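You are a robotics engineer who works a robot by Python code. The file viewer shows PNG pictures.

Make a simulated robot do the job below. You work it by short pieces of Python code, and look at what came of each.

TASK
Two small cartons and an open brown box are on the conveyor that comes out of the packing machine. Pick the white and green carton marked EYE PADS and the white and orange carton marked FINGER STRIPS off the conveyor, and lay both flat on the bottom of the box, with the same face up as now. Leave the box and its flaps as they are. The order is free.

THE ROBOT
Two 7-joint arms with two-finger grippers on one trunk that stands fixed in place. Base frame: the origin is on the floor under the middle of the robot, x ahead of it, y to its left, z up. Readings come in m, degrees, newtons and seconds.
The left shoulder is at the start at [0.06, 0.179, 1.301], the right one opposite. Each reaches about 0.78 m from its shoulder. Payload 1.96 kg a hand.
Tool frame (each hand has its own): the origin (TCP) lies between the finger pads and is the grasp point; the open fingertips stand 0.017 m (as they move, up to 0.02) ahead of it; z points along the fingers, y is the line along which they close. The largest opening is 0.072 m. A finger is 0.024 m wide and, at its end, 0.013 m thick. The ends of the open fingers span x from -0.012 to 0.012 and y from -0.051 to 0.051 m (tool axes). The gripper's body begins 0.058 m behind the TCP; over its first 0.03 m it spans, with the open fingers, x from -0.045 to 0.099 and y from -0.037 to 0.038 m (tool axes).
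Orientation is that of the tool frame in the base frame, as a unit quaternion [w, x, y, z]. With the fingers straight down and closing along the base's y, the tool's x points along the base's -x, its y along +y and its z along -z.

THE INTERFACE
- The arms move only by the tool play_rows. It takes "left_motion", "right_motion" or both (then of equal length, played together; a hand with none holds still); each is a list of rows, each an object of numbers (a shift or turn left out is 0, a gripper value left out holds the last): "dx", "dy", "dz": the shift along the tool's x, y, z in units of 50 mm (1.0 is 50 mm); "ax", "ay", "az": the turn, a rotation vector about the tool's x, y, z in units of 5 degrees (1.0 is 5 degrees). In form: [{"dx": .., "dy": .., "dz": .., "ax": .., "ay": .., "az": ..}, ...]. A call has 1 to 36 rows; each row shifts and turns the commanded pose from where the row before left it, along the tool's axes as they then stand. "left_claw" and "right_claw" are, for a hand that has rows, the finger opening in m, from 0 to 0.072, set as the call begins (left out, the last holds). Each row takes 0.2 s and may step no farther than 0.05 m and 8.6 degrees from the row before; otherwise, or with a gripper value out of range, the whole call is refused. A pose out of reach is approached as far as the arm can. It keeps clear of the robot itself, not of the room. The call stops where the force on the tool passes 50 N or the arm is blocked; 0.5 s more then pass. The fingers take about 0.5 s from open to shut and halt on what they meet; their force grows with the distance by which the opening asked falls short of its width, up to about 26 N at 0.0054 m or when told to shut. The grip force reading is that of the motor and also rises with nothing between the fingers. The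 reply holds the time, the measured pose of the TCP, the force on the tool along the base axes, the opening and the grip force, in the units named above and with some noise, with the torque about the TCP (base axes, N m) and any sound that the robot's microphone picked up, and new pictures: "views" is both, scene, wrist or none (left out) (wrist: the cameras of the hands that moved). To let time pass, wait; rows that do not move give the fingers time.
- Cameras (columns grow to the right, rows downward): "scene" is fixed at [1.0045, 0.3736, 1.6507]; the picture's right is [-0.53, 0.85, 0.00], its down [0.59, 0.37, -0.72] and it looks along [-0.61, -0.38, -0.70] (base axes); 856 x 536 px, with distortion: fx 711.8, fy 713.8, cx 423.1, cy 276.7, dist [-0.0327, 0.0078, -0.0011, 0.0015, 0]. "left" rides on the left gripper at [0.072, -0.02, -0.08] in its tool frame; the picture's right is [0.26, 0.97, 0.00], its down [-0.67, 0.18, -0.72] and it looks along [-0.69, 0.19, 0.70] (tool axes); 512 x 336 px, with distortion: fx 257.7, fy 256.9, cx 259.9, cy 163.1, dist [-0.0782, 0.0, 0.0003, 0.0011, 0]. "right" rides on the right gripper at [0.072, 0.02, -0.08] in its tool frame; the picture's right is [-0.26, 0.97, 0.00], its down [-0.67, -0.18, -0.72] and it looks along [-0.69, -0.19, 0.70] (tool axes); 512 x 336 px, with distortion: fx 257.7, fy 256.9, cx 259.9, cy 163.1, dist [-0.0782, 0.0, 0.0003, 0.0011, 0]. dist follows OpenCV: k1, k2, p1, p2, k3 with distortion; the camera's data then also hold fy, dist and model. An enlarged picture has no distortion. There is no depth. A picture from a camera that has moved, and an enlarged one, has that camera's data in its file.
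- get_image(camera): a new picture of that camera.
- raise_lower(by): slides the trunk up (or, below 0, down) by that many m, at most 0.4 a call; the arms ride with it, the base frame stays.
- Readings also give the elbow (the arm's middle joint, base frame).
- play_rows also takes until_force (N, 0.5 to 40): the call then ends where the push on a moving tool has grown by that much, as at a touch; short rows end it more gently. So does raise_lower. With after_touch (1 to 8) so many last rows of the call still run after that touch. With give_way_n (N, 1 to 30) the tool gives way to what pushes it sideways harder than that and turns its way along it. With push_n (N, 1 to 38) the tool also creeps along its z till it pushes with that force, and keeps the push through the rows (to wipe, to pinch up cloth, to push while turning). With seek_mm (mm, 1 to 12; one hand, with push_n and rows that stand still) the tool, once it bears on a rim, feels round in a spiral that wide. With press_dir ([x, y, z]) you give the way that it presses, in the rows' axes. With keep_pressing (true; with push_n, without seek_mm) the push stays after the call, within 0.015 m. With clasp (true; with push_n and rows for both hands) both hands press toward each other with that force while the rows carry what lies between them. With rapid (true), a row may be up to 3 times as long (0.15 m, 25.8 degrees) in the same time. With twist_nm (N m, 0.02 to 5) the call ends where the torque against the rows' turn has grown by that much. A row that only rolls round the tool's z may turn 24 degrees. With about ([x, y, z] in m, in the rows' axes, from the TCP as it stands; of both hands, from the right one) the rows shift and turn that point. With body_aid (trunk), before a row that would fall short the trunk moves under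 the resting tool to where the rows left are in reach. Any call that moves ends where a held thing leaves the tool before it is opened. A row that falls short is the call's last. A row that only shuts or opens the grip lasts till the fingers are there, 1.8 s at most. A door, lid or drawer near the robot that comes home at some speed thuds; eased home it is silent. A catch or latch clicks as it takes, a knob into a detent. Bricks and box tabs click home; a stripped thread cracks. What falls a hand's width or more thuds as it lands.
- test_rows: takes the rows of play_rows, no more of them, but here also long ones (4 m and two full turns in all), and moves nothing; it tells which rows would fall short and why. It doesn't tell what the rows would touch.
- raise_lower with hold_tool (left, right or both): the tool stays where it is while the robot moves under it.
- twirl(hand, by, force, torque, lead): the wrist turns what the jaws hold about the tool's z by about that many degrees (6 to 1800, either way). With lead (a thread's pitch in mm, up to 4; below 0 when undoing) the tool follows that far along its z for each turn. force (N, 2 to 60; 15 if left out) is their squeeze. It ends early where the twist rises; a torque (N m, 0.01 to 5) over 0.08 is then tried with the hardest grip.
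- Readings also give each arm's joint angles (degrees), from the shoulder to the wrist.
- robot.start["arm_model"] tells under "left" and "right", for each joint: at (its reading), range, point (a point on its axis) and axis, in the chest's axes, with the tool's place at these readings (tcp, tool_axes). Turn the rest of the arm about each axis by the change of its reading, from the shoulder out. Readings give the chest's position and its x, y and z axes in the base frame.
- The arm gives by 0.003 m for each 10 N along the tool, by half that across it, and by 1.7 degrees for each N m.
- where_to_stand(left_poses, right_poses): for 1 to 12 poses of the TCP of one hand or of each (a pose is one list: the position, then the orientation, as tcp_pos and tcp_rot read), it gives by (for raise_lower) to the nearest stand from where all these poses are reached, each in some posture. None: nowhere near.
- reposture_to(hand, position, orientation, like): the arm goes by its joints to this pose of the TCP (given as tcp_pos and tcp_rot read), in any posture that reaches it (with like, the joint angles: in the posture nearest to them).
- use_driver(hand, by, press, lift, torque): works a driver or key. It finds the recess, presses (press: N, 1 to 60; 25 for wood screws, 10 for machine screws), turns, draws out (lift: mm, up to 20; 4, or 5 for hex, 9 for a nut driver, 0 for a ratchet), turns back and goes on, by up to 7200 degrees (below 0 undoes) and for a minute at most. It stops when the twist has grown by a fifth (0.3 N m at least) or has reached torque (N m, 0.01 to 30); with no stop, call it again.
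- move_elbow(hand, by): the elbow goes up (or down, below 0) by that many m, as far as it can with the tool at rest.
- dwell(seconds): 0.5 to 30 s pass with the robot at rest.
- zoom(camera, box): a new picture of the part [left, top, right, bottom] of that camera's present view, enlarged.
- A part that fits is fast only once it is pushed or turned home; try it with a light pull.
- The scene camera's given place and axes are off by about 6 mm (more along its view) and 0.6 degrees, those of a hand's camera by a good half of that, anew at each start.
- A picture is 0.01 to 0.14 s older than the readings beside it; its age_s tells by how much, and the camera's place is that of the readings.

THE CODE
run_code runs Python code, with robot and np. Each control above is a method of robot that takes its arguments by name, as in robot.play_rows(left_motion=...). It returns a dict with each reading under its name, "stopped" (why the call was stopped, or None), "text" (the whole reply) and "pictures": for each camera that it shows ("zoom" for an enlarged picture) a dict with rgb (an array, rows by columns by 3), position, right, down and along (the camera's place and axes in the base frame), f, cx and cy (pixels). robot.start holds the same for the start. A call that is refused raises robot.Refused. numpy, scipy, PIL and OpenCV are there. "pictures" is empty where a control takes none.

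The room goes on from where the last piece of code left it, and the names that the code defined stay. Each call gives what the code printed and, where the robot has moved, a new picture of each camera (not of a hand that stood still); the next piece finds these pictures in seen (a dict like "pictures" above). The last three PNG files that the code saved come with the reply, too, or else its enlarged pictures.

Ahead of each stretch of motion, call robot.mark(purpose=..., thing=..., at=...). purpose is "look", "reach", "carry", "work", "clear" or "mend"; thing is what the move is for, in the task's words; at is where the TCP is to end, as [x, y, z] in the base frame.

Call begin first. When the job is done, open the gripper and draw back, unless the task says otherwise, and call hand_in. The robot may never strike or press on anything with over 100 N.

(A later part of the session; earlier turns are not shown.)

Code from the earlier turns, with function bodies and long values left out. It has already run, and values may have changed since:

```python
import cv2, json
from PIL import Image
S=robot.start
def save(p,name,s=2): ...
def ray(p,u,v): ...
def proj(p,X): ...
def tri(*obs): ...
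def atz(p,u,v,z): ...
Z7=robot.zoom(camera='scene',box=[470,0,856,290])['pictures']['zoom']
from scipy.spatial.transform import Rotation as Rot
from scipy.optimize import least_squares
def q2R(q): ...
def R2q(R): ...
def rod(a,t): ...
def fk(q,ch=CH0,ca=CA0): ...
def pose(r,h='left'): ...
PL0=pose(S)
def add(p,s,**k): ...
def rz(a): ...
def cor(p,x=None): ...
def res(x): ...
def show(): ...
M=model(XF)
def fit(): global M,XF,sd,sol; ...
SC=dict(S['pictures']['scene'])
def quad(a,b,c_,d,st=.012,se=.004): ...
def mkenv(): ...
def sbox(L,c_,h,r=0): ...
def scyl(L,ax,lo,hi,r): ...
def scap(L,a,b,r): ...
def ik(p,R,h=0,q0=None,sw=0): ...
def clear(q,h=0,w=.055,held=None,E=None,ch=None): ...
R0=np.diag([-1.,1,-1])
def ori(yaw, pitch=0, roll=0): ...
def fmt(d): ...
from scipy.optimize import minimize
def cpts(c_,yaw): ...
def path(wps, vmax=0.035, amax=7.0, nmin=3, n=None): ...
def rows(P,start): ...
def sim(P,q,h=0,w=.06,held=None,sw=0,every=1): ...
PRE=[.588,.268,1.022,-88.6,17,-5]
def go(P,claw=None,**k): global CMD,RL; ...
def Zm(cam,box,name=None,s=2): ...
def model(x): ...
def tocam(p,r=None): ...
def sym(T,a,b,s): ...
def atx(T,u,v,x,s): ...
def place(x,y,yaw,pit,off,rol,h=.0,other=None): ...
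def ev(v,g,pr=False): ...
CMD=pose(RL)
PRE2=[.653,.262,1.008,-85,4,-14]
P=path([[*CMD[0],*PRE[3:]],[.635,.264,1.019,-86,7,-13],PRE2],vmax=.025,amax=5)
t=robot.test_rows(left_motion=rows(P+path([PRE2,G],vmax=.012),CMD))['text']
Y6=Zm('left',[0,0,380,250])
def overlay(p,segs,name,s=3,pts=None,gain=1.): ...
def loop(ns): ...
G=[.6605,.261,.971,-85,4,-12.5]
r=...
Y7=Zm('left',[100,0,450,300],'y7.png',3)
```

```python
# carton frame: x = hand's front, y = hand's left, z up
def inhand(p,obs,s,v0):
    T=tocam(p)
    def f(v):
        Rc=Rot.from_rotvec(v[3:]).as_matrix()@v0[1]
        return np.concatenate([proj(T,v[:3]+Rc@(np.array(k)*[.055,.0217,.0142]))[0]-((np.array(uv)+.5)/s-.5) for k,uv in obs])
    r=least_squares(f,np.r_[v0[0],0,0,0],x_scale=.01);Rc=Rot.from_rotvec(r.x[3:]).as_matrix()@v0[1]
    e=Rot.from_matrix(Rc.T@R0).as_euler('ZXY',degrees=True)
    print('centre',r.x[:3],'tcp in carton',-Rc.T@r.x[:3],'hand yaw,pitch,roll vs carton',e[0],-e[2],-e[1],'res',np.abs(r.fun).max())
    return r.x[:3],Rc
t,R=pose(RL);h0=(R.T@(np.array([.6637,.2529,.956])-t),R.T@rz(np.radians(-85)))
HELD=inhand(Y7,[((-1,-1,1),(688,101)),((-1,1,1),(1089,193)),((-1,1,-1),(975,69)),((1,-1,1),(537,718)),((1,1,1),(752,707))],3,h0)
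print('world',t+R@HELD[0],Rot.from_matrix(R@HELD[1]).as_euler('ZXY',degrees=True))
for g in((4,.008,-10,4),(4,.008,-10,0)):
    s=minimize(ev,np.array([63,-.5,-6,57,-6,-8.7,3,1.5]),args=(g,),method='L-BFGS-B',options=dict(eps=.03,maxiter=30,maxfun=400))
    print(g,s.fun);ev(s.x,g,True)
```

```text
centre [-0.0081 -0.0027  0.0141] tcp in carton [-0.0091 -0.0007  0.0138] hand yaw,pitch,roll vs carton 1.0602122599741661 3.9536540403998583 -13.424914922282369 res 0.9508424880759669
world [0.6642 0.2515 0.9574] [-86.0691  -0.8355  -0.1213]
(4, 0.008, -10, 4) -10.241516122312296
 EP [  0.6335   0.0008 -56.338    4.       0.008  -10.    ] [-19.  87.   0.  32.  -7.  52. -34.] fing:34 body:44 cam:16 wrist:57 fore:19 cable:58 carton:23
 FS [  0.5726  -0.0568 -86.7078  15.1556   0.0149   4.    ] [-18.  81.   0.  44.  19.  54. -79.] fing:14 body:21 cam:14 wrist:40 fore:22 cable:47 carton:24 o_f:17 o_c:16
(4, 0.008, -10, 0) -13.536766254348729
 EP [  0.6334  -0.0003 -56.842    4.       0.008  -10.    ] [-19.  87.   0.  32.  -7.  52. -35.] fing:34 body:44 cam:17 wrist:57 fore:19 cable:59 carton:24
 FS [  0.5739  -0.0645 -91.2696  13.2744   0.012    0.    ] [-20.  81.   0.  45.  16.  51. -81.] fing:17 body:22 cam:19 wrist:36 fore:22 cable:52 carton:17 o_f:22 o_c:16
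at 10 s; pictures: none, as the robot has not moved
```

```python
g=(4,.009,-13,2)
s=minimize(ev,np.array([63,-.5,-6,57,-6,-8.7,3,1.5]),args=(g,),method='L-BFGS-B',options=dict(eps=.03,maxiter=30,maxfun=400));ev(s.x,g,True)
CMD=pose(RL)
OV=[.622,-.008,1.17,-61,5,-20]
W=[[*CMD[0],-85,4,-12.5],[.652,.258,1.02,-84,4,-15],[.625,.24,1.15,-76,4,-19],[.612,.185,1.222,-70,4,-21],[.612,.06,1.228,-64,5,-22],[.618,0.0,1.205,-61,5,-22],OV]
P=path(W,vmax=.03,amax=6)
q=sim(P,RL['left_joint angles'],w=.045,held=HELD)
PLC=[.631,.0,.974,-61,4,-13]
P2=path([OV,[.625,-.006,1.07,-61,4,-16],[.630,-.001,.99,-61,4,-13],PLC],vmax=.025)
sim(P2,q,w=.045,held=HELD)
print(robot.test_rows(left_motion=rows(P+P2,CMD))['text'])
```

```text
EP [  0.6375  -0.001  -57.7269   4.       0.009  -13.    ] [-19.  86.   0.  34. -10.  49. -33.] fing:29 body:43 cam:17 wrist:54 fore:16 cable:64 carton:20
 FS [  0.5743  -0.0609 -89.1831  14.5616   0.0151   2.    ] [-19.  81.   0.  44.  18.  53. -81.] fing:17 body:23 cam:18 wrist:39 fore:22 cable:53 carton:21 o_f:20 o_c:19
0 [0.661 0.26  0.98 ] [  9.  86.   0.  32.   6.  49. -98.]  fing:128 body:117 cam:125 wrist:108 fore:103 cable:177 carton:96
1 [0.657 0.259 0.999] [  9.  79.   0.  43.   7.  44. -99.]  fing:127 body:113 cam:131 wrist:107 fore:108 cable:182 carton:95
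2 [0.65  0.257 1.027] [  9.  71.   0.  53.   7.  41. -98.]  fing:128 body:105 cam:144 wrist:109 fore:112 cable:177 carton:93
3 [0.644 0.255 1.055] [  9.  64.   0.  61.   7.  39. -97.]  fing:132 body:97 cam:156 wrist:105 fore:118 cable:173 carton:90
4 [0.638 0.252 1.084] [  8.  58.   0.  66.   6.  38. -94.]  fing:125 body:90 cam:152 wrist:106 fore:129 cable:172 carton:82
5 [0.633 0.248 1.112] [  8.  53.   0.  71.   5.  38. -91.]  fing:114 body:85 cam:150 wrist:112 fore:142 cable:175 carton:73
6 [0.627 0.243 1.139] [  7.  48.   0.  74.   3.  39. -87.]  fing:106 body:84 cam:151 wrist:123 fore:157 cable:181 carton:63
7 [0.622 0.234 1.166] [  6.  44.   0.  77.   1.  40. -82.]  fing:97 body:88 cam:155 wrist:135 fore:173 cable:188 carton:50
8 [0.617 0.221 1.191] [  4.  40.   0.  79.  -1.  41. -78.]  fing:83 body:93 cam:157 wrist:147 fore:188 cable:194 carton:37
9 [0.613 0.202 1.213] [  2.  37.   0.  80.  -3.  43. -72.]  fing:68 body:94 cam:159 wrist:157 fore:201 cable:199 carton:26
10 [0.612 0.176 1.223] [ -2.  35.   0.  80.  -6.  44. -65.]  fing:48 body:90 cam:151 wrist:158 fore:203 cable:194 carton:26
11 [0.612 0.147 1.225] [ -5.  35.   0.  79.  -8.  44. -58.]  fing:31 body:87 cam:135 wrist:157 fore:202 cable:186 carton:28
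12 [0.612 0.118 1.227] [ -9.  36.   0.  78. -11.  45. -53.]  fing:28 body:86 cam:120 wrist:159 fore:204 cable:182 carton:29
13 [0.612 0.089 1.228] [-12.  37.   0.  77. -12.  46. -47.]  fing:40 body:91 cam:110 wrist:164 fore:209 cable:181 carton:30
14 [0.612 0.061 1.228] [-16.  39.   0.  74. -14.  48. -42.]  fing:61 body:103 cam:106 wrist:171 fore:213 cable:185 carton:35
15 [0.613 0.032 1.223] [-19.  42.   0.  70. -16.  50. -36.]  fing:75 body:117 cam:105 wrist:171 fore:208 cable:189 carton:43
16 [0.617 0.006 1.211] [-22.  46.   0.  65. -17.  52. -32.]  fing:89 body:117 cam:103 wrist:161 fore:196 cable:190 carton:58
17 [ 0.62  -0.005  1.192] [-22.  49.   0.  63. -17.  52. -31.]  fing:92 body:108 cam:93 wrist:146 fore:180 cable:180 carton:65
18 [ 0.621 -0.008  1.178] [-22.  51.   0.  61. -16.  51. -31.]  fing:84 body:102 cam:84 wrist:136 fore:168 cable:168 carton:65
19 [ 0.622 -0.008  1.17 ] [-22.  52.   0.  61. -16.  51. -31.]  fing:81 body:100 cam:78 wrist:131 fore:163 cable:162 carton:61
0 [ 0.622 -0.008  1.162] [-22.  53.   0.  61. -16.  51. -31.]  fing:77 body:97 cam:73 wrist:125 fore:157 cable:156 carton:58
1 [ 0.622 -0.008  1.147] [-22.  55.   0.  60. -15.  50. -31.]  fing:70 body:92 cam:64 wrist:115 fore:144 cable:145 carton:51
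2 [ 0.623 -0.007  1.124] [-22.  58.   0.  59. -15.  49. -31.]  fing:60 body:84 cam:53 wrist:100 fore:127 cable:129 carton:41
3 [ 0.624 -0.007  1.101] [-22.  61.   0.  57. -14.  48. -32.]  fing:49 body:77 cam:46 wrist:89 fore:110 cable:114 carton:31
4 [ 0.625 -0.006  1.078] [-21.  65.   0.  55. -13.  47. -32.]  fing:41 body:69 cam:40 wrist:81 fore:93 cable:102 carton:30
5 [ 0.626 -0.005  1.056] [-21.  69.   0.  52. -13.  47. -33.]  fing:40 body:62 cam:33 wrist:75 fore:77 cable:93 carton:29
6 [ 0.627 -0.004  1.033] [-20.  73.   0.  49. -11.  47. -34.]  fing:38 body:53 cam:26 wrist:70 fore:62 cable:86 carton:28
7 [ 0.629 -0.002  1.01 ] [-20.  77.   0.  44. -10.  47. -35.]  fing:37 body:47 cam:20 wrist:64 fore:46 cable:79 carton:27
8 [ 0.63  -0.001  0.992] [-20.  81.   0.  40. -10.  48. -36.]  fing:36 body:45 cam:18 wrist:59 fore:32 cable:74 carton:26
9 [ 0.631 -0.     0.98 ] [-20.  84.   0.  37. -10.  48. -36.]  fing:35 body:44 cam:18 wrist:55 fore:22 cable:71 carton:25
10 [ 0.631 -0.     0.974] [-20.  85.   0.  35. -10.  48. -36.]  fing:35 body:44 cam:19 wrist:53 fore:17 cable:68 carton:24
every row is in reach
at 10 s; pictures: scene
```

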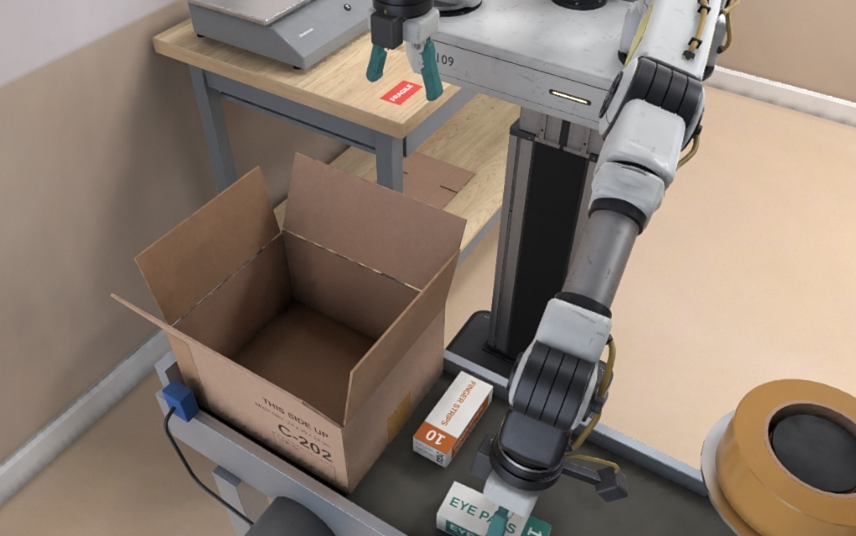

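```python
robot.mark(purpose='carry',thing='white and green carton marked EYE PADS',at=PLC[:3])
r=go(P[:3])
Y9=Zm('left',[100,0,450,300])
def greenc(p):
    a=p['rgb'].astype(float);m=(a[...,1]>1.5*a[...,0])&(a[...,1]>45);m[:,:205]=0;m[130:]=0
    ys,xs=np.nonzero(m);return np.array([xs.mean(),ys.mean()])
dd=greenc(Y9)-greenc(Y7);print('shift px',dd)
if r['stopped'] is None and r['left_gripper_width']>.041 and np.abs(dd).max()<6:
    go(P[3:])
    Y9=Zm('left',[100,0,450,300])
save(Y9,'y9.png',3)
```

```text
stopped None pos [0.6478 0.2562 1.0266] err [-2.6023 -1.2739 -0.7312] [-0.1762  0.1053 -0.1609]
left_wrist_force [0.2, 0.1, -0.3]
left_torque [-0.02, 0.01, 0.02]
left_gripper_width 0.0446
left_finger_force 24.8
left_joint angles [16.2, 70.9, 14.2, 54.9, -11.6, 40.4, -89.7]
left_elbow [0.3176, 0.2458, 1.3555]
chest position [0.0033, 0.0008, 1.3]
shift px [-0.5863 -0.1367]
stopped None pos [ 0.6189 -0.0081  1.1708] err [-3.1 -0.1  0.8] [ 0.0884 -0.1785 -0.058 ]
left_wrist_force [-0.4, 0.1, -0.8]
left_torque [0.0, -0.01, 0.01]
left_gripper_width 0.0446
left_finger_force 24.5
left_joint angles [-20.6, 51.5, 3.5, 62.3, -19.7, 51.0, -29.3]
left_elbow [0.2753, 0.0945, 1.4426]
chest position [0.002, -0.0001, 1.3001]
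at 15 s; pictures: scene, left, y9.png
```

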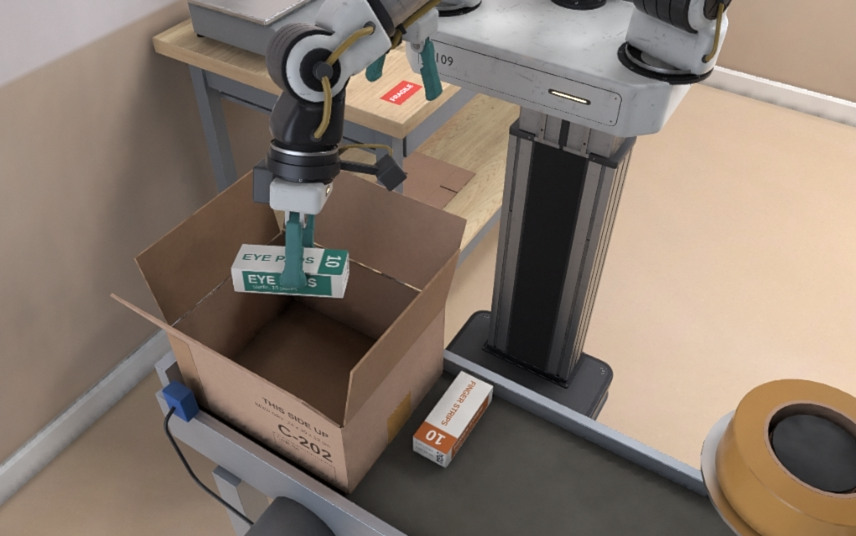

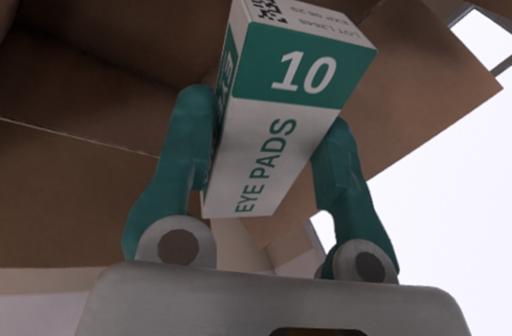

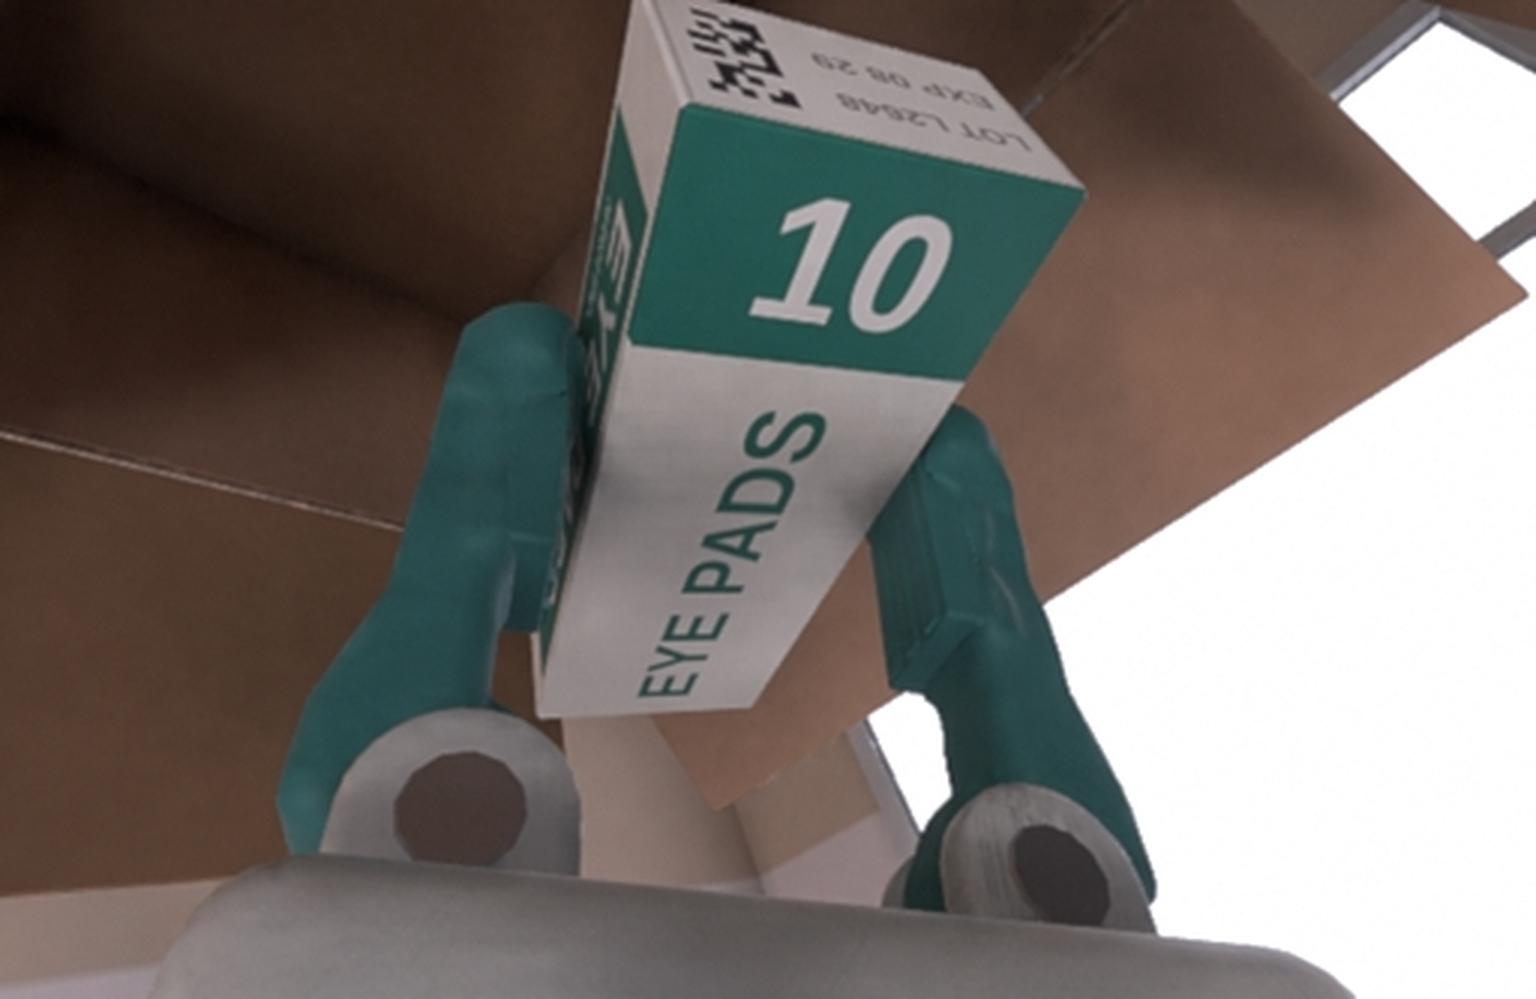

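```python
def boxsegs():
    return loop(['t_np','t_nm','t_fm','t_fp'])+loop(['t_np','fn_p','fn_m','t_nm'])+loop(['t_np','fp_n','fp_f','t_fp'])+loop(['t_nm','fm_n','fm_f','t_fm'])+loop(['t_fp','ff_p','ff_m','t_fm'])+loop(['i_nm','i_fm','i_fp','i_np'])
def cube(o,F,c_,h):
    V=[o+F@(np.array(c_)+np.array(h)*[a,b,d]) for a in(-1,1) for b in(-1,1) for d in(-1,1)]
    return [(V[i],V[j]) for i in range(8) for j in range(i) if bin(i^j).count('1')==1]
def circ(o,u,v,r):
    C=[o+r*(np.cos(a)*u+np.sin(a)*v) for a in np.linspace(0,2*np.pi,25)];return list(zip(C[:-1],C[1:]))
def armsegs(r):
    t,R,P,A=fk(r['left_joint angles'],r['chest position'],np.array(r['chest axes']).T);print('fk err',(t-pose(r)[0])*1000)
    y=A[5];F=np.stack([np.cross(y,A[4]),y,A[4]],1)
    return cube(P[5],F,[0,0,.13],[.034,.035,.13])+circ(P[5]+.035*y,F[:,0],F[:,2],.034)+circ(t+R@[.08,-.022,-.088],SC['right'],SC['down'],.021)+cube(t,R,[0,0,-.068],[.022,.038,.024])
Y10=Zm('scene',[90,0,610,430]);overlay(Y10,boxsegs()+armsegs(RL)+loop('ABCD'),'y10.png',2)
Y11=Zm('left',[0,0,512,336]);overlay(Y11,[s for s in boxsegs() if all((np.array(e)-Y11['position'])@Y11['along']>.03 for e in s)],'y11.png',2,gain=1.6)
```

```text
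fk err [-1.5574 -1.07    0.2336]
at 15 s; pictures: y10.png, y11.png
```

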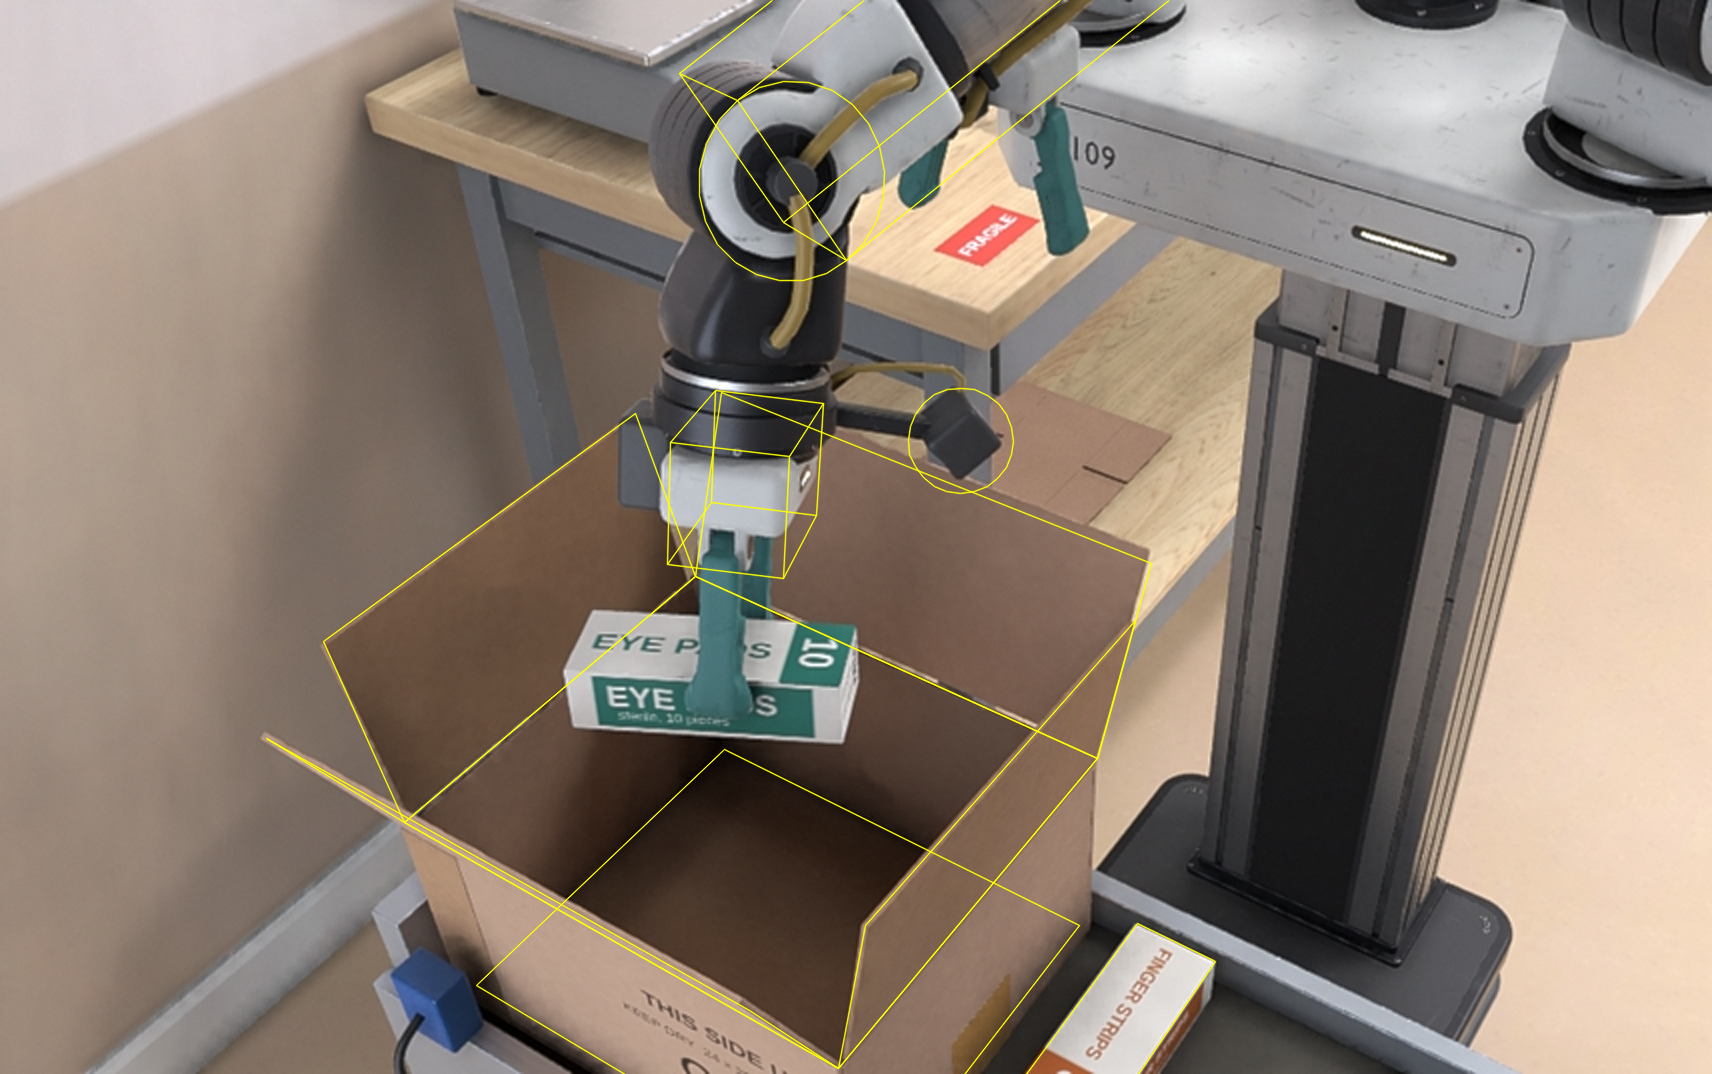

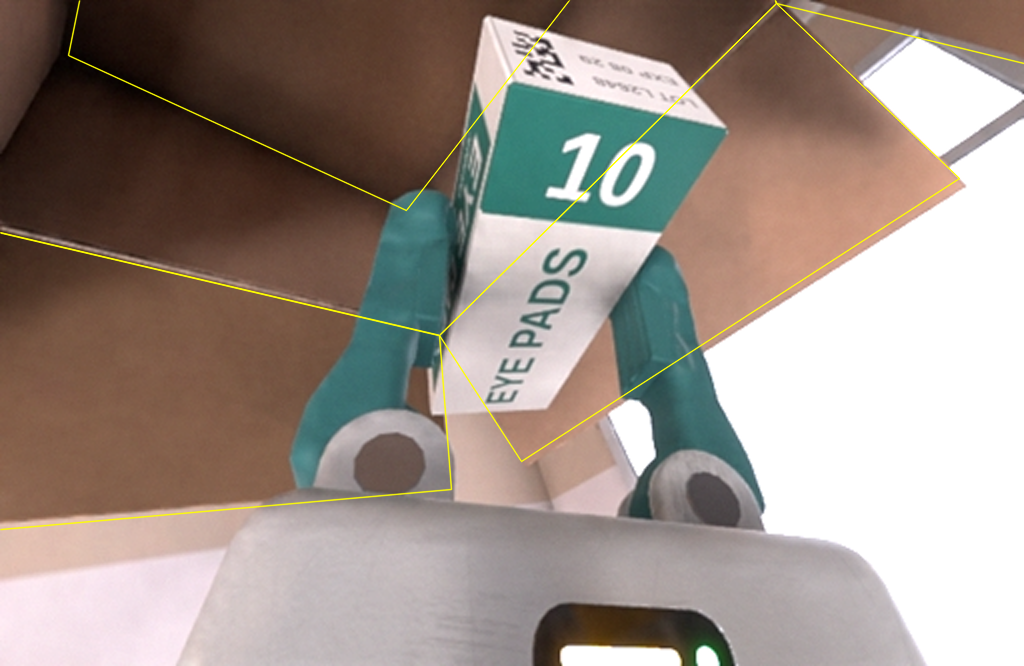

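```python
def now(w=.055,held=None,E=None): print(fmt(clear(RL['left_joint angles'],w=w,held=held,E=E,ch=np.array(RL['chest position'])+pose(RL)[0]-fk(RL['left_joint angles'],RL['chest position'])[0])))
LOW=[.631,.002,.995,-58.5,4,-13.2]
P2=path([OV,[.625,-.004,1.07,-60,4,-16],LOW],vmax=.025)
sim(P2[-1:],RL['left_joint angles'],w=.045,held=HELD)
r=go(P2);now(held=HELD)
PLC=[.631,.002,.971,-58.5,4,-13.2]
if r['stopped'] is None and np.linalg.norm(r['left_wrist_force'])<2.5:
    Pd=[(np.array([.631,.002,z_]),ori(*PLC[3:])) for z_ in(.99,.985,.981,.9785,.9765,.975,.9735,.972,.9705)]
    r=go(Pd,until_force=2.5);now(held=HELD);print(r['text'][:300])
```

```text
0 [0.631 0.002 0.995] [-20.  81.   0.  40. -10.  48. -33.]  fing:35 body:45 cam:16 wrist:61 fore:35 cable:73 carton:23
stopped None pos [0.6302 0.0008 0.9936] err [-0.8 -1.2 -1.4] [ 0.4246 -0.1602 -0.2671]
left_wrist_force [0.2, 0.5, -0.8]
left_torque [-0.04, 0.03, 0.03]
left_gripper_width 0.0446
left_finger_force 24.2
left_joint angles [-18.0, 80.1, 4.9, 41.9, -17.1, 47.4, -30.4]
left_elbow [0.3189, 0.0911, 1.3099]
chest position [0.0022, -0.0001, 1.3001]
fing:32 body:46 cam:15 wrist:59 fore:34 cable:75 carton:24
stopped stopped in row 8 (left hand): the force on the tool changed by as much as was asked; the commanded pose now lies on the row's line, as far along as the tool got pos [0.6297 0.001  0.9748] err [-1.3 -1.   4.3] [ 0.1407  0.2618 -0.2877]
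left_wrist_force [0.3, 0.4, 0.9]
left_torque [0.0, 0.0, 0.0]
left_gripper_width 0.0446
left_finger_force 24.6
left_joint angles [-17.8, 84.2, 5.3, 37.3, -16.8, 48.1, -31.3]
left_elbow [0.3166, 0.0933, 1.296]
chest position [0.002, -0.0, 1.3001]
fing:32 body:46 cam:16 wrist:52 fore:18 cable:69 carton:24
time_s: 19.0
left_tcp_pos: [0.6297, 0.001, 0.9748]
left_tcp_rot: [0.084, 0.491, 0.863, 0.083]
left_wrist_force: [0.3, 0.4, 0.9]
left_torque: [0.0, 0.0, 0.0]
left_gripper_width: 0.0446
left_finger_force: 24.6
left_joint angles: [-17.8, 84.2, 5.3, 37.3, -16.8, 48.1, -31.3]
left_elbow: [0.3166, 0.0933,
at 19 s; pictures: scene, left
```

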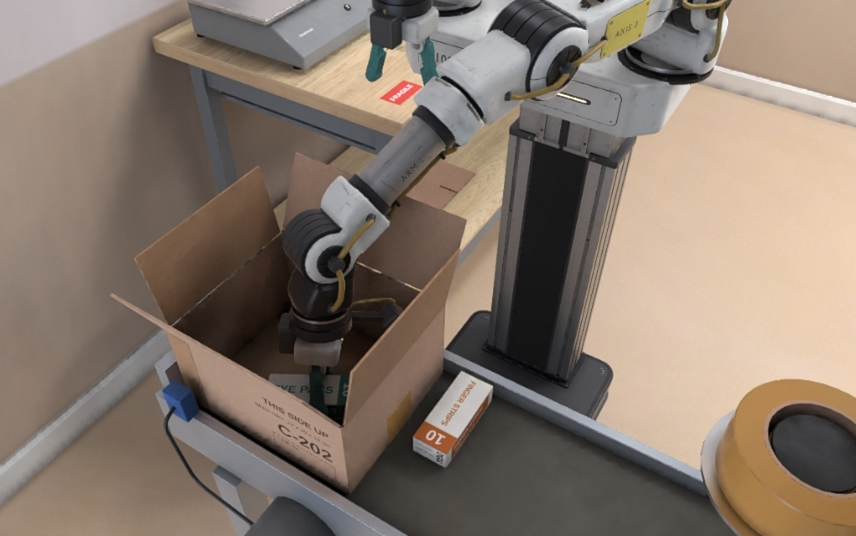

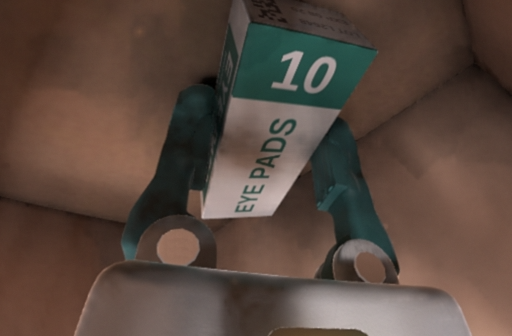

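```python
t,R=pose(RL);EPC=t+R@HELD[0];EPE=Rot.from_matrix(R@HELD[1]).as_euler('ZXY',degrees=True);print(EPC,EPE)
t,R,Pj,A=fk(S['left_joint angles'],S['chest position']);Pj=Pj+(PL0[0]-t)
y=A[5];F=np.stack([np.cross(y,A[6]),y,A[6]],1);sg=[]
for s_ in(-1,1): sg+=circ(Pj[5]+s_*.034*y,F[:,0],F[:,2],.029)+circ(Pj[5]+s_*.039*y,F[:,0],F[:,2],.018)
sg+=cube(Pj[5],F,[0,0,-.045],[.03,.033,.025])+circ(PL0[0]+[0,0,.1],F[:,0],F[:,1],.037)
overlay(Z7,sg,'o7.png',2)
for x in(.556,.55):
  for pit,rol in((12,6),(15,4),(15,5),(15,6),(18,4),(18,5),(20,4)):
    s=''
    for sw in(0,.03):
        q,e=ik(np.array([x,.1505,.969]),ori(0,pit,rol),0,None,sw);d=clear(q,0,.058);s+=f' | {q[4:6].round()} '+fmt({k:d[k] for k in('fing','wrist','fore','cam')})
    print(x,pit,rol,s)
EPP=cpts(EPC[:2],EPE[0])
def evf(v,g,pr=False):
    b=place(*(v*[.01,.01,10]),*g,other=EPP);D=np.array(list(b[2].values()))*1000;q=b[0]
    if pr: print(g,v,q.round(),fmt(b[2]),b[3])
    return 2*np.log(np.exp(-D/2).sum())+b[1]*3000+max(0,q[5]-52)**2*.3+max(0,32-q[3])**2*.1
for g in((15,.015,5),(15,.015,3),(18,.018,5),(18,.018,3),(18,.018,0)):
    s=minimize(evf,np.array([57.4,-6,-8.8]),args=(g,),method='L-BFGS-B',options=dict(eps=.03,maxiter=30));evf(s.x,g,True)
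```

```text
[ 0.6348 -0.0065  0.961 ] [-59.8574  -0.3792   0.2042]
0.556 12 6  | [15. 22.] fing:6 wrist:12 fore:18 cam:39 | [-9. 21.] fing:6 wrist:11 fore:19 cam:39
0.556 15 4  | [12. 16.] fing:6 wrist:7 fore:13 cam:38 | [-17.  17.] fing:6 wrist:3 fore:9 cam:38
0.556 15 5  | [16. 17.] fing:6 wrist:11 fore:17 cam:39 | [-13.  17.] fing:6 wrist:7 fore:14 cam:39
0.556 15 6  | [19. 17.] fing:6 wrist:14 fore:20 cam:39 | [-10.  16.] fing:6 wrist:11 fore:18 cam:39
0.556 18 4  | [16. 12.] fing:6 wrist:10 fore:16 cam:35 | [-22.  12.] fing:6 wrist:3 fore:10 cam:35
0.556 18 5  | [21. 12.] fing:6 wrist:13 fore:20 cam:35 | [-17.  12.] fing:6 wrist:8 fore:13 cam:35
0.556 20 4  | [21.  9.] fing:6 wrist:12 fore:19 cam:32 | [-28.   9.] fing:6 wrist:7 fore:15 cam:32
0.55 12 6  | [16. 21.] fing:6 wrist:13 fore:19 cam:41 | [-9. 20.] fing:6 wrist:11 fore:19 cam:41
0.55 15 4  | [13. 15.] fing:6 wrist:8 fore:15 cam:40 | [-18.  16.] fing:6 wrist:5 fore:10 cam:40
0.55 15 5  | [16. 16.] fing:6 wrist:12 fore:18 cam:41 | [-14.  15.] fing:6 wrist:8 fore:14 cam:41
0.55 15 6  | [20. 16.] fing:6 wrist:15 fore:22 cam:41 | [-10.  15.] fing:6 wrist:11 fore:18 cam:41
0.55 18 4  | [17. 11.] fing:6 wrist:11 fore:18 cam:37 | [-23.  11.] fing:6 wrist:5 fore:14 cam:37
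0.55 18 5  | [23. 11.] fing:6 wrist:15 fore:22 cam:37 | [-17.  11.] fing:6 wrist:9 fore:16 cam:37
0.55 20 4  | [23.  8.] fing:6 wrist:14 fore:21 cam:35 | [-30.   8.] fing:6 wrist:13 fore:20 cam:35
(15, 0.015, 5) [57.2235 -5.5987 -8.5155] [-18.  82.   0.  44.  19.  55. -78.] fing:13 body:20 cam:12 wrist:40 fore:22 cable:46 carton:24 o_f:14 o_c:16 [ 0.571  -0.041   0.9727]
(15, 0.015, 3) [57.2687 -6.0363 -8.8142] [-19.  81.   0.  44.  19.  53. -80.] fing:15 body:21 cam:15 wrist:39 fore:22 cable:51 carton:21 o_f:16 o_c:16 [ 0.5722 -0.0454  0.9727]
(18, 0.018, 5) [57.2777 -6.0401 -8.6182] [-17.  81.   0.  44.  23.  54. -82.] fing:14 body:21 cam:13 wrist:39 fore:20 cable:39 carton:20 o_f:14 o_c:17 [ 0.5716 -0.0424  0.9727]
(18, 0.018, 3) [57.2283 -6.3947 -8.9419] [-18.  81.   0.  45.  23.  53. -85.] fing:15 body:22 cam:17 wrist:37 fore:19 cable:43 carton:18 o_f:16 o_c:17 [ 0.5721 -0.0459  0.9727]
(18, 0.018, 0) [57.2074 -6.5177 -9.1643] [-18.  79.   0.  49.  23.  49. -88.] fing:16 body:20 cam:18 wrist:33 fore:19 cable:45 carton:16 o_f:17 o_c:17 [ 0.5726 -0.0472  0.9727]
at 19 s; pictures: o7.png
```

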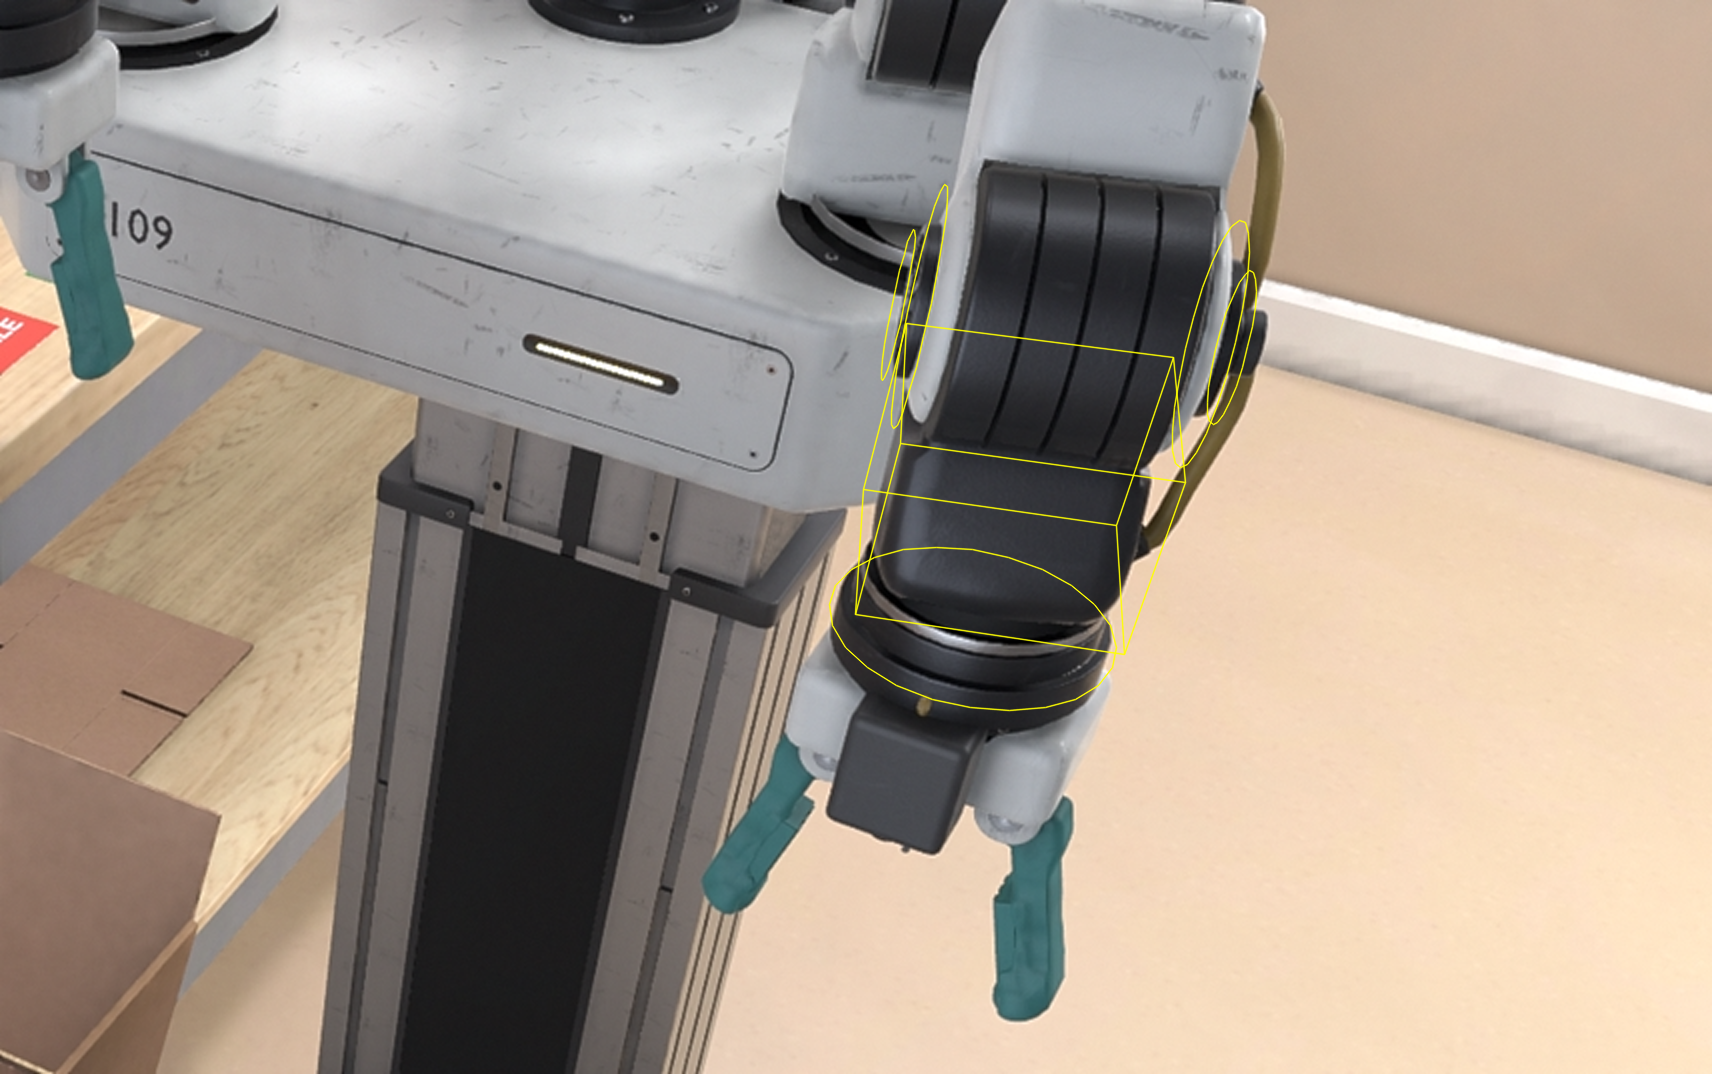

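```python
CMD=pose(RL)
PRE3=[.546,.160,1.018,0,15,6]
W=[[*CMD[0],-58.8,4,-13],[.623,0.0,1.02,-58.8,4,-14.5],[.616,-.004,1.11,-58,6,-17],[.607,.01,1.195,-48,11,-16],[.59,.07,1.222,-35,14,-11],[.565,.14,1.222,-21,15,-4],[.548,.188,1.18,-8,15,3],[.542,.186,1.10,0,15,6],PRE3]
P=path(W,vmax=.033,amax=7)
q=sim(P,RL['left_joint angles'],w=.056,sw=.01)
G3=[.555,.1505,.969,0,15,5]
P2=path([PRE3,[.550,.153,.995,0,15,5.5],G3],vmax=.012);sim(P2,q,w=.056,sw=.01)
print(robot.test_rows(left_motion=rows(P+P2,CMD))['text'])
q=RL['left_joint angles']
for p_,R_ in P[:4]:
    q,e=ik(p_,R_,0,q);print(clear(q,0,.056,E=EPP)['fing'])
```

```text
0 [0.628 0.001 0.986] [-17.  82.   8.  41. -21.  47. -29.]  fing:34 body:48 cam:13 wrist:53 fore:26 cable:74
1 [0.625 0.    1.007] [-17.  76.   7.  47. -21.  46. -28.]  fing:37 body:50 cam:12 wrist:57 fore:42 cable:79
2 [ 0.621 -0.001  1.04 ] [-18.  70.   6.  54. -21.  46. -27.]  fing:40 body:53 cam:20 wrist:65 fore:64 cable:87
3 [ 0.619 -0.003  1.072] [-18.  64.   6.  59. -21.  45. -26.]  fing:42 body:61 cam:29 wrist:72 fore:85 cable:97
4 [ 0.616 -0.004  1.105] [-18.  58.   6.  62. -20.  46. -26.]  fing:54 body:71 cam:38 wrist:84 fore:108 cable:113
5 [ 0.614 -0.003  1.138] [-18.  54.   6.  65. -19.  47. -26.]  fing:71 body:81 cam:49 wrist:104 fore:135 cable:132
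6 [0.611 0.002 1.17 ] [-17.  49.   6.  67. -18.  49. -24.]  fing:75 body:91 cam:68 wrist:128 fore:164 cable:152
7 [0.606 0.013 1.199] [-16.  44.   6.  70. -17.  50. -20.]  fing:69 body:103 cam:87 wrist:152 fore:189 cable:172
8 [0.598 0.04  1.215] [-13.  39.   6.  75. -14.  50. -18.]  fing:53 body:101 cam:96 wrist:164 fore:206 cable:176
9 [0.59  0.071 1.222] [ -9.  36.   6.  79. -11.  49. -17.]  fing:42 body:98 cam:98 wrist:164 fore:210 cable:176
10 [0.579 0.102 1.222] [ -5.  32.   6.  84.  -8.  47. -16.]  fing:42 body:92 cam:101 wrist:162 fore:208 cable:176
11 [0.568 0.132 1.222] [ -0.  30.   6.  88.  -5.  47. -15.]  fing:32 body:90 cam:110 wrist:162 fore:210 cable:182
12 [0.559 0.159 1.216] [  4.  29.   6.  91.  -1.  46. -15.]  fing:27 body:87 cam:115 wrist:160 fore:209 cable:186
13 [0.551 0.183 1.194] [  7.  29.   6.  94.   3.  42. -15.]  fing:26 body:77 cam:110 wrist:148 fore:197 cable:181
14 [0.546 0.188 1.163] [  8.  32.   6.  97.   5.  37. -12.]  fing:27 body:56 cam:88 wrist:123 fore:173 cable:161
15 [0.543 0.187 1.131] [  8.  35.   5.  99.   7.  32. -10.]  fing:30 body:38 cam:67 wrist:95 fore:146 cable:140
16 [0.542 0.186 1.098] [  7.  39.   5.  99.   8.  28. -10.]  fing:33 body:37 cam:56 wrist:70 fore:120 cable:123
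17 [0.543 0.18  1.066] [  6.  44.   4.  98.   9.  24. -11.]  fing:33 body:35 cam:53 wrist:48 fore:92 cable:108
18 [0.544 0.171 1.041] [  5.  48.   4.  97.  10.  21. -10.]  fing:27 body:29 cam:51 wrist:34 fore:71 cable:97
19 [0.545 0.164 1.026] [  4.  50.   4.  95.  10.  20. -10.]  fing:20 body:25 cam:49 wrist:28 fore:57 cable:92
20 [0.546 0.16  1.018] [ 3. 52.  4. 95. 10. 19. -9.]  fing:16 body:23 cam:46 wrist:25 fore:50 cable:90
0 [0.547 0.159 1.015] [ 3. 52.  4. 94.  9. 19. -9.]  fing:15 body:22 cam:45 wrist:23 fore:47 cable:89
1 [0.548 0.156 1.008] [ 2. 54.  4. 93.  9. 18. -8.]  fing:12 body:20 cam:43 wrist:19 fore:41 cable:87
2 [0.55  0.153 0.997] [ 2. 56.  4. 92.  8. 17. -7.]  fing:10 body:19 cam:41 wrist:12 fore:32 cable:86
3 [0.552 0.152 0.986] [ 2. 58.  4. 90.  7. 17. -6.]  fing:8 body:18 cam:41 wrist:11 fore:24 cable:86
4 [0.553 0.151 0.978] [ 1. 60.  4. 89.  7. 16. -5.]  fing:7 body:17 cam:40 wrist:10 fore:19 cable:86
5 [0.554 0.151 0.972] [ 1. 61.  4. 88.  6. 16. -5.]  fing:7 body:17 cam:40 wrist:10 fore:17 cable:87
6 [0.555 0.151 0.969] [ 1. 61.  4. 88.  6. 16. -5.]  fing:7 body:17 cam:39 wrist:10 fore:17 cable:87
every row is in reach
0.0037818918565525623
0.010025155627310078
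0.03992469525865891
0.07135440591393326
at 19 s; pictures: scene
```

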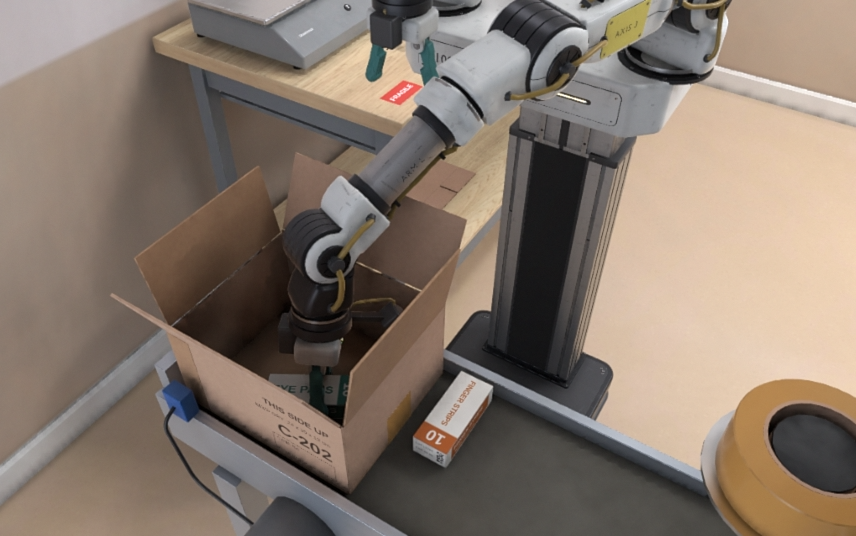

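```python
W[1]=[.626,-.001,1.02,-58.8,4,-14.5];W[2][0]=.619
P=path(W,vmax=.033,amax=7)
robot.mark(purpose='clear',thing='white and green carton marked EYE PADS',at=[float(v) for v in P[2][0]])
r=go([CMD,CMD],.056)
Pa=path(W[:2]+[[.623,-.002,1.055,-58.6,4.5,-15.5]],vmax=.033,n=4)
r=go(Pa)
YA=Zm('left',[0,0,512,336]);Image.fromarray(np.clip(YA['rgb']*1.5,0,255).astype(np.uint8)).resize((1024,666)).save('ya.png')
if r['stopped'] is None:
    Pb=path([[.623,-.002,1.055,-58.6,4.5,-15.5]]+W[2:],vmax=.033,amax=7)
    robot.mark(purpose='reach',thing='white and orange carton marked FINGER STRIPS',at=G3[:3])
    r=go(Pb);now(.056)
    YB=Zm('left',[60,0,440,250]);overlay(YB,loop('ABCD')+loop(['b_np','b_fp']),'yb.png',3)
    YC=Zm('scene',[90,130,620,500]);overlay(YC,boxsegs()+loop('ABCD'),'yc.png',2)
```

```text
stopped None pos [0.6283 0.0017 0.9762] err [-1.4  0.7  1.4] [0. 0. 0.]
left_wrist_force [0.1, -0.2, -1.1]
left_torque [0.0, 0.01, -0.03]
left_gripper_width 0.0561
left_finger_force 0.1
left_joint angles [-17.9, 84.1, 5.3, 37.5, -16.8, 48.1, -31.2]
left_elbow [0.3166, 0.0933, 1.296]
chest position [0.0021, -0.0001, 1.3001]
stopped None pos [ 0.6215 -0.0006  1.0557] err [-1.5  1.4  0.7] [ 0.0412 -0.0427  0.0285]
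left_wrist_force [0.2, 0.0, -0.2]
left_torque [-0.04, 0.0, -0.01]
left_gripper_width 0.0561
left_finger_force 0.0
left_joint angles [-19.0, 66.2, 3.6, 56.5, -17.8, 45.2, -27.9]
left_elbow [0.3065, 0.0909, 1.378]
chest position [0.0021, -0.0, 1.3001]
stopped None pos [0.5459 0.1629 1.0181] err [-0.1  2.9  0.1] [ 0.0841 -0.1811  0.1558]
left_wrist_force [-0.3, -0.1, 0.6]
left_torque [0.04, -0.02, -0.01]
left_gripper_width 0.0561
left_finger_force 0.1
left_joint angles [2.3, 51.4, 2.6, 95.0, 12.2, 18.7, -11.1]
left_elbow [0.2923, 0.1874, 1.4454]
chest position [0.0025, 0.0008, 1.2999]
fing:19 body:25 cam:49 wrist:28 fore:52 cable:93
at 25 s; pictures: scene, left, ya.png, yb.png, yc.png
```

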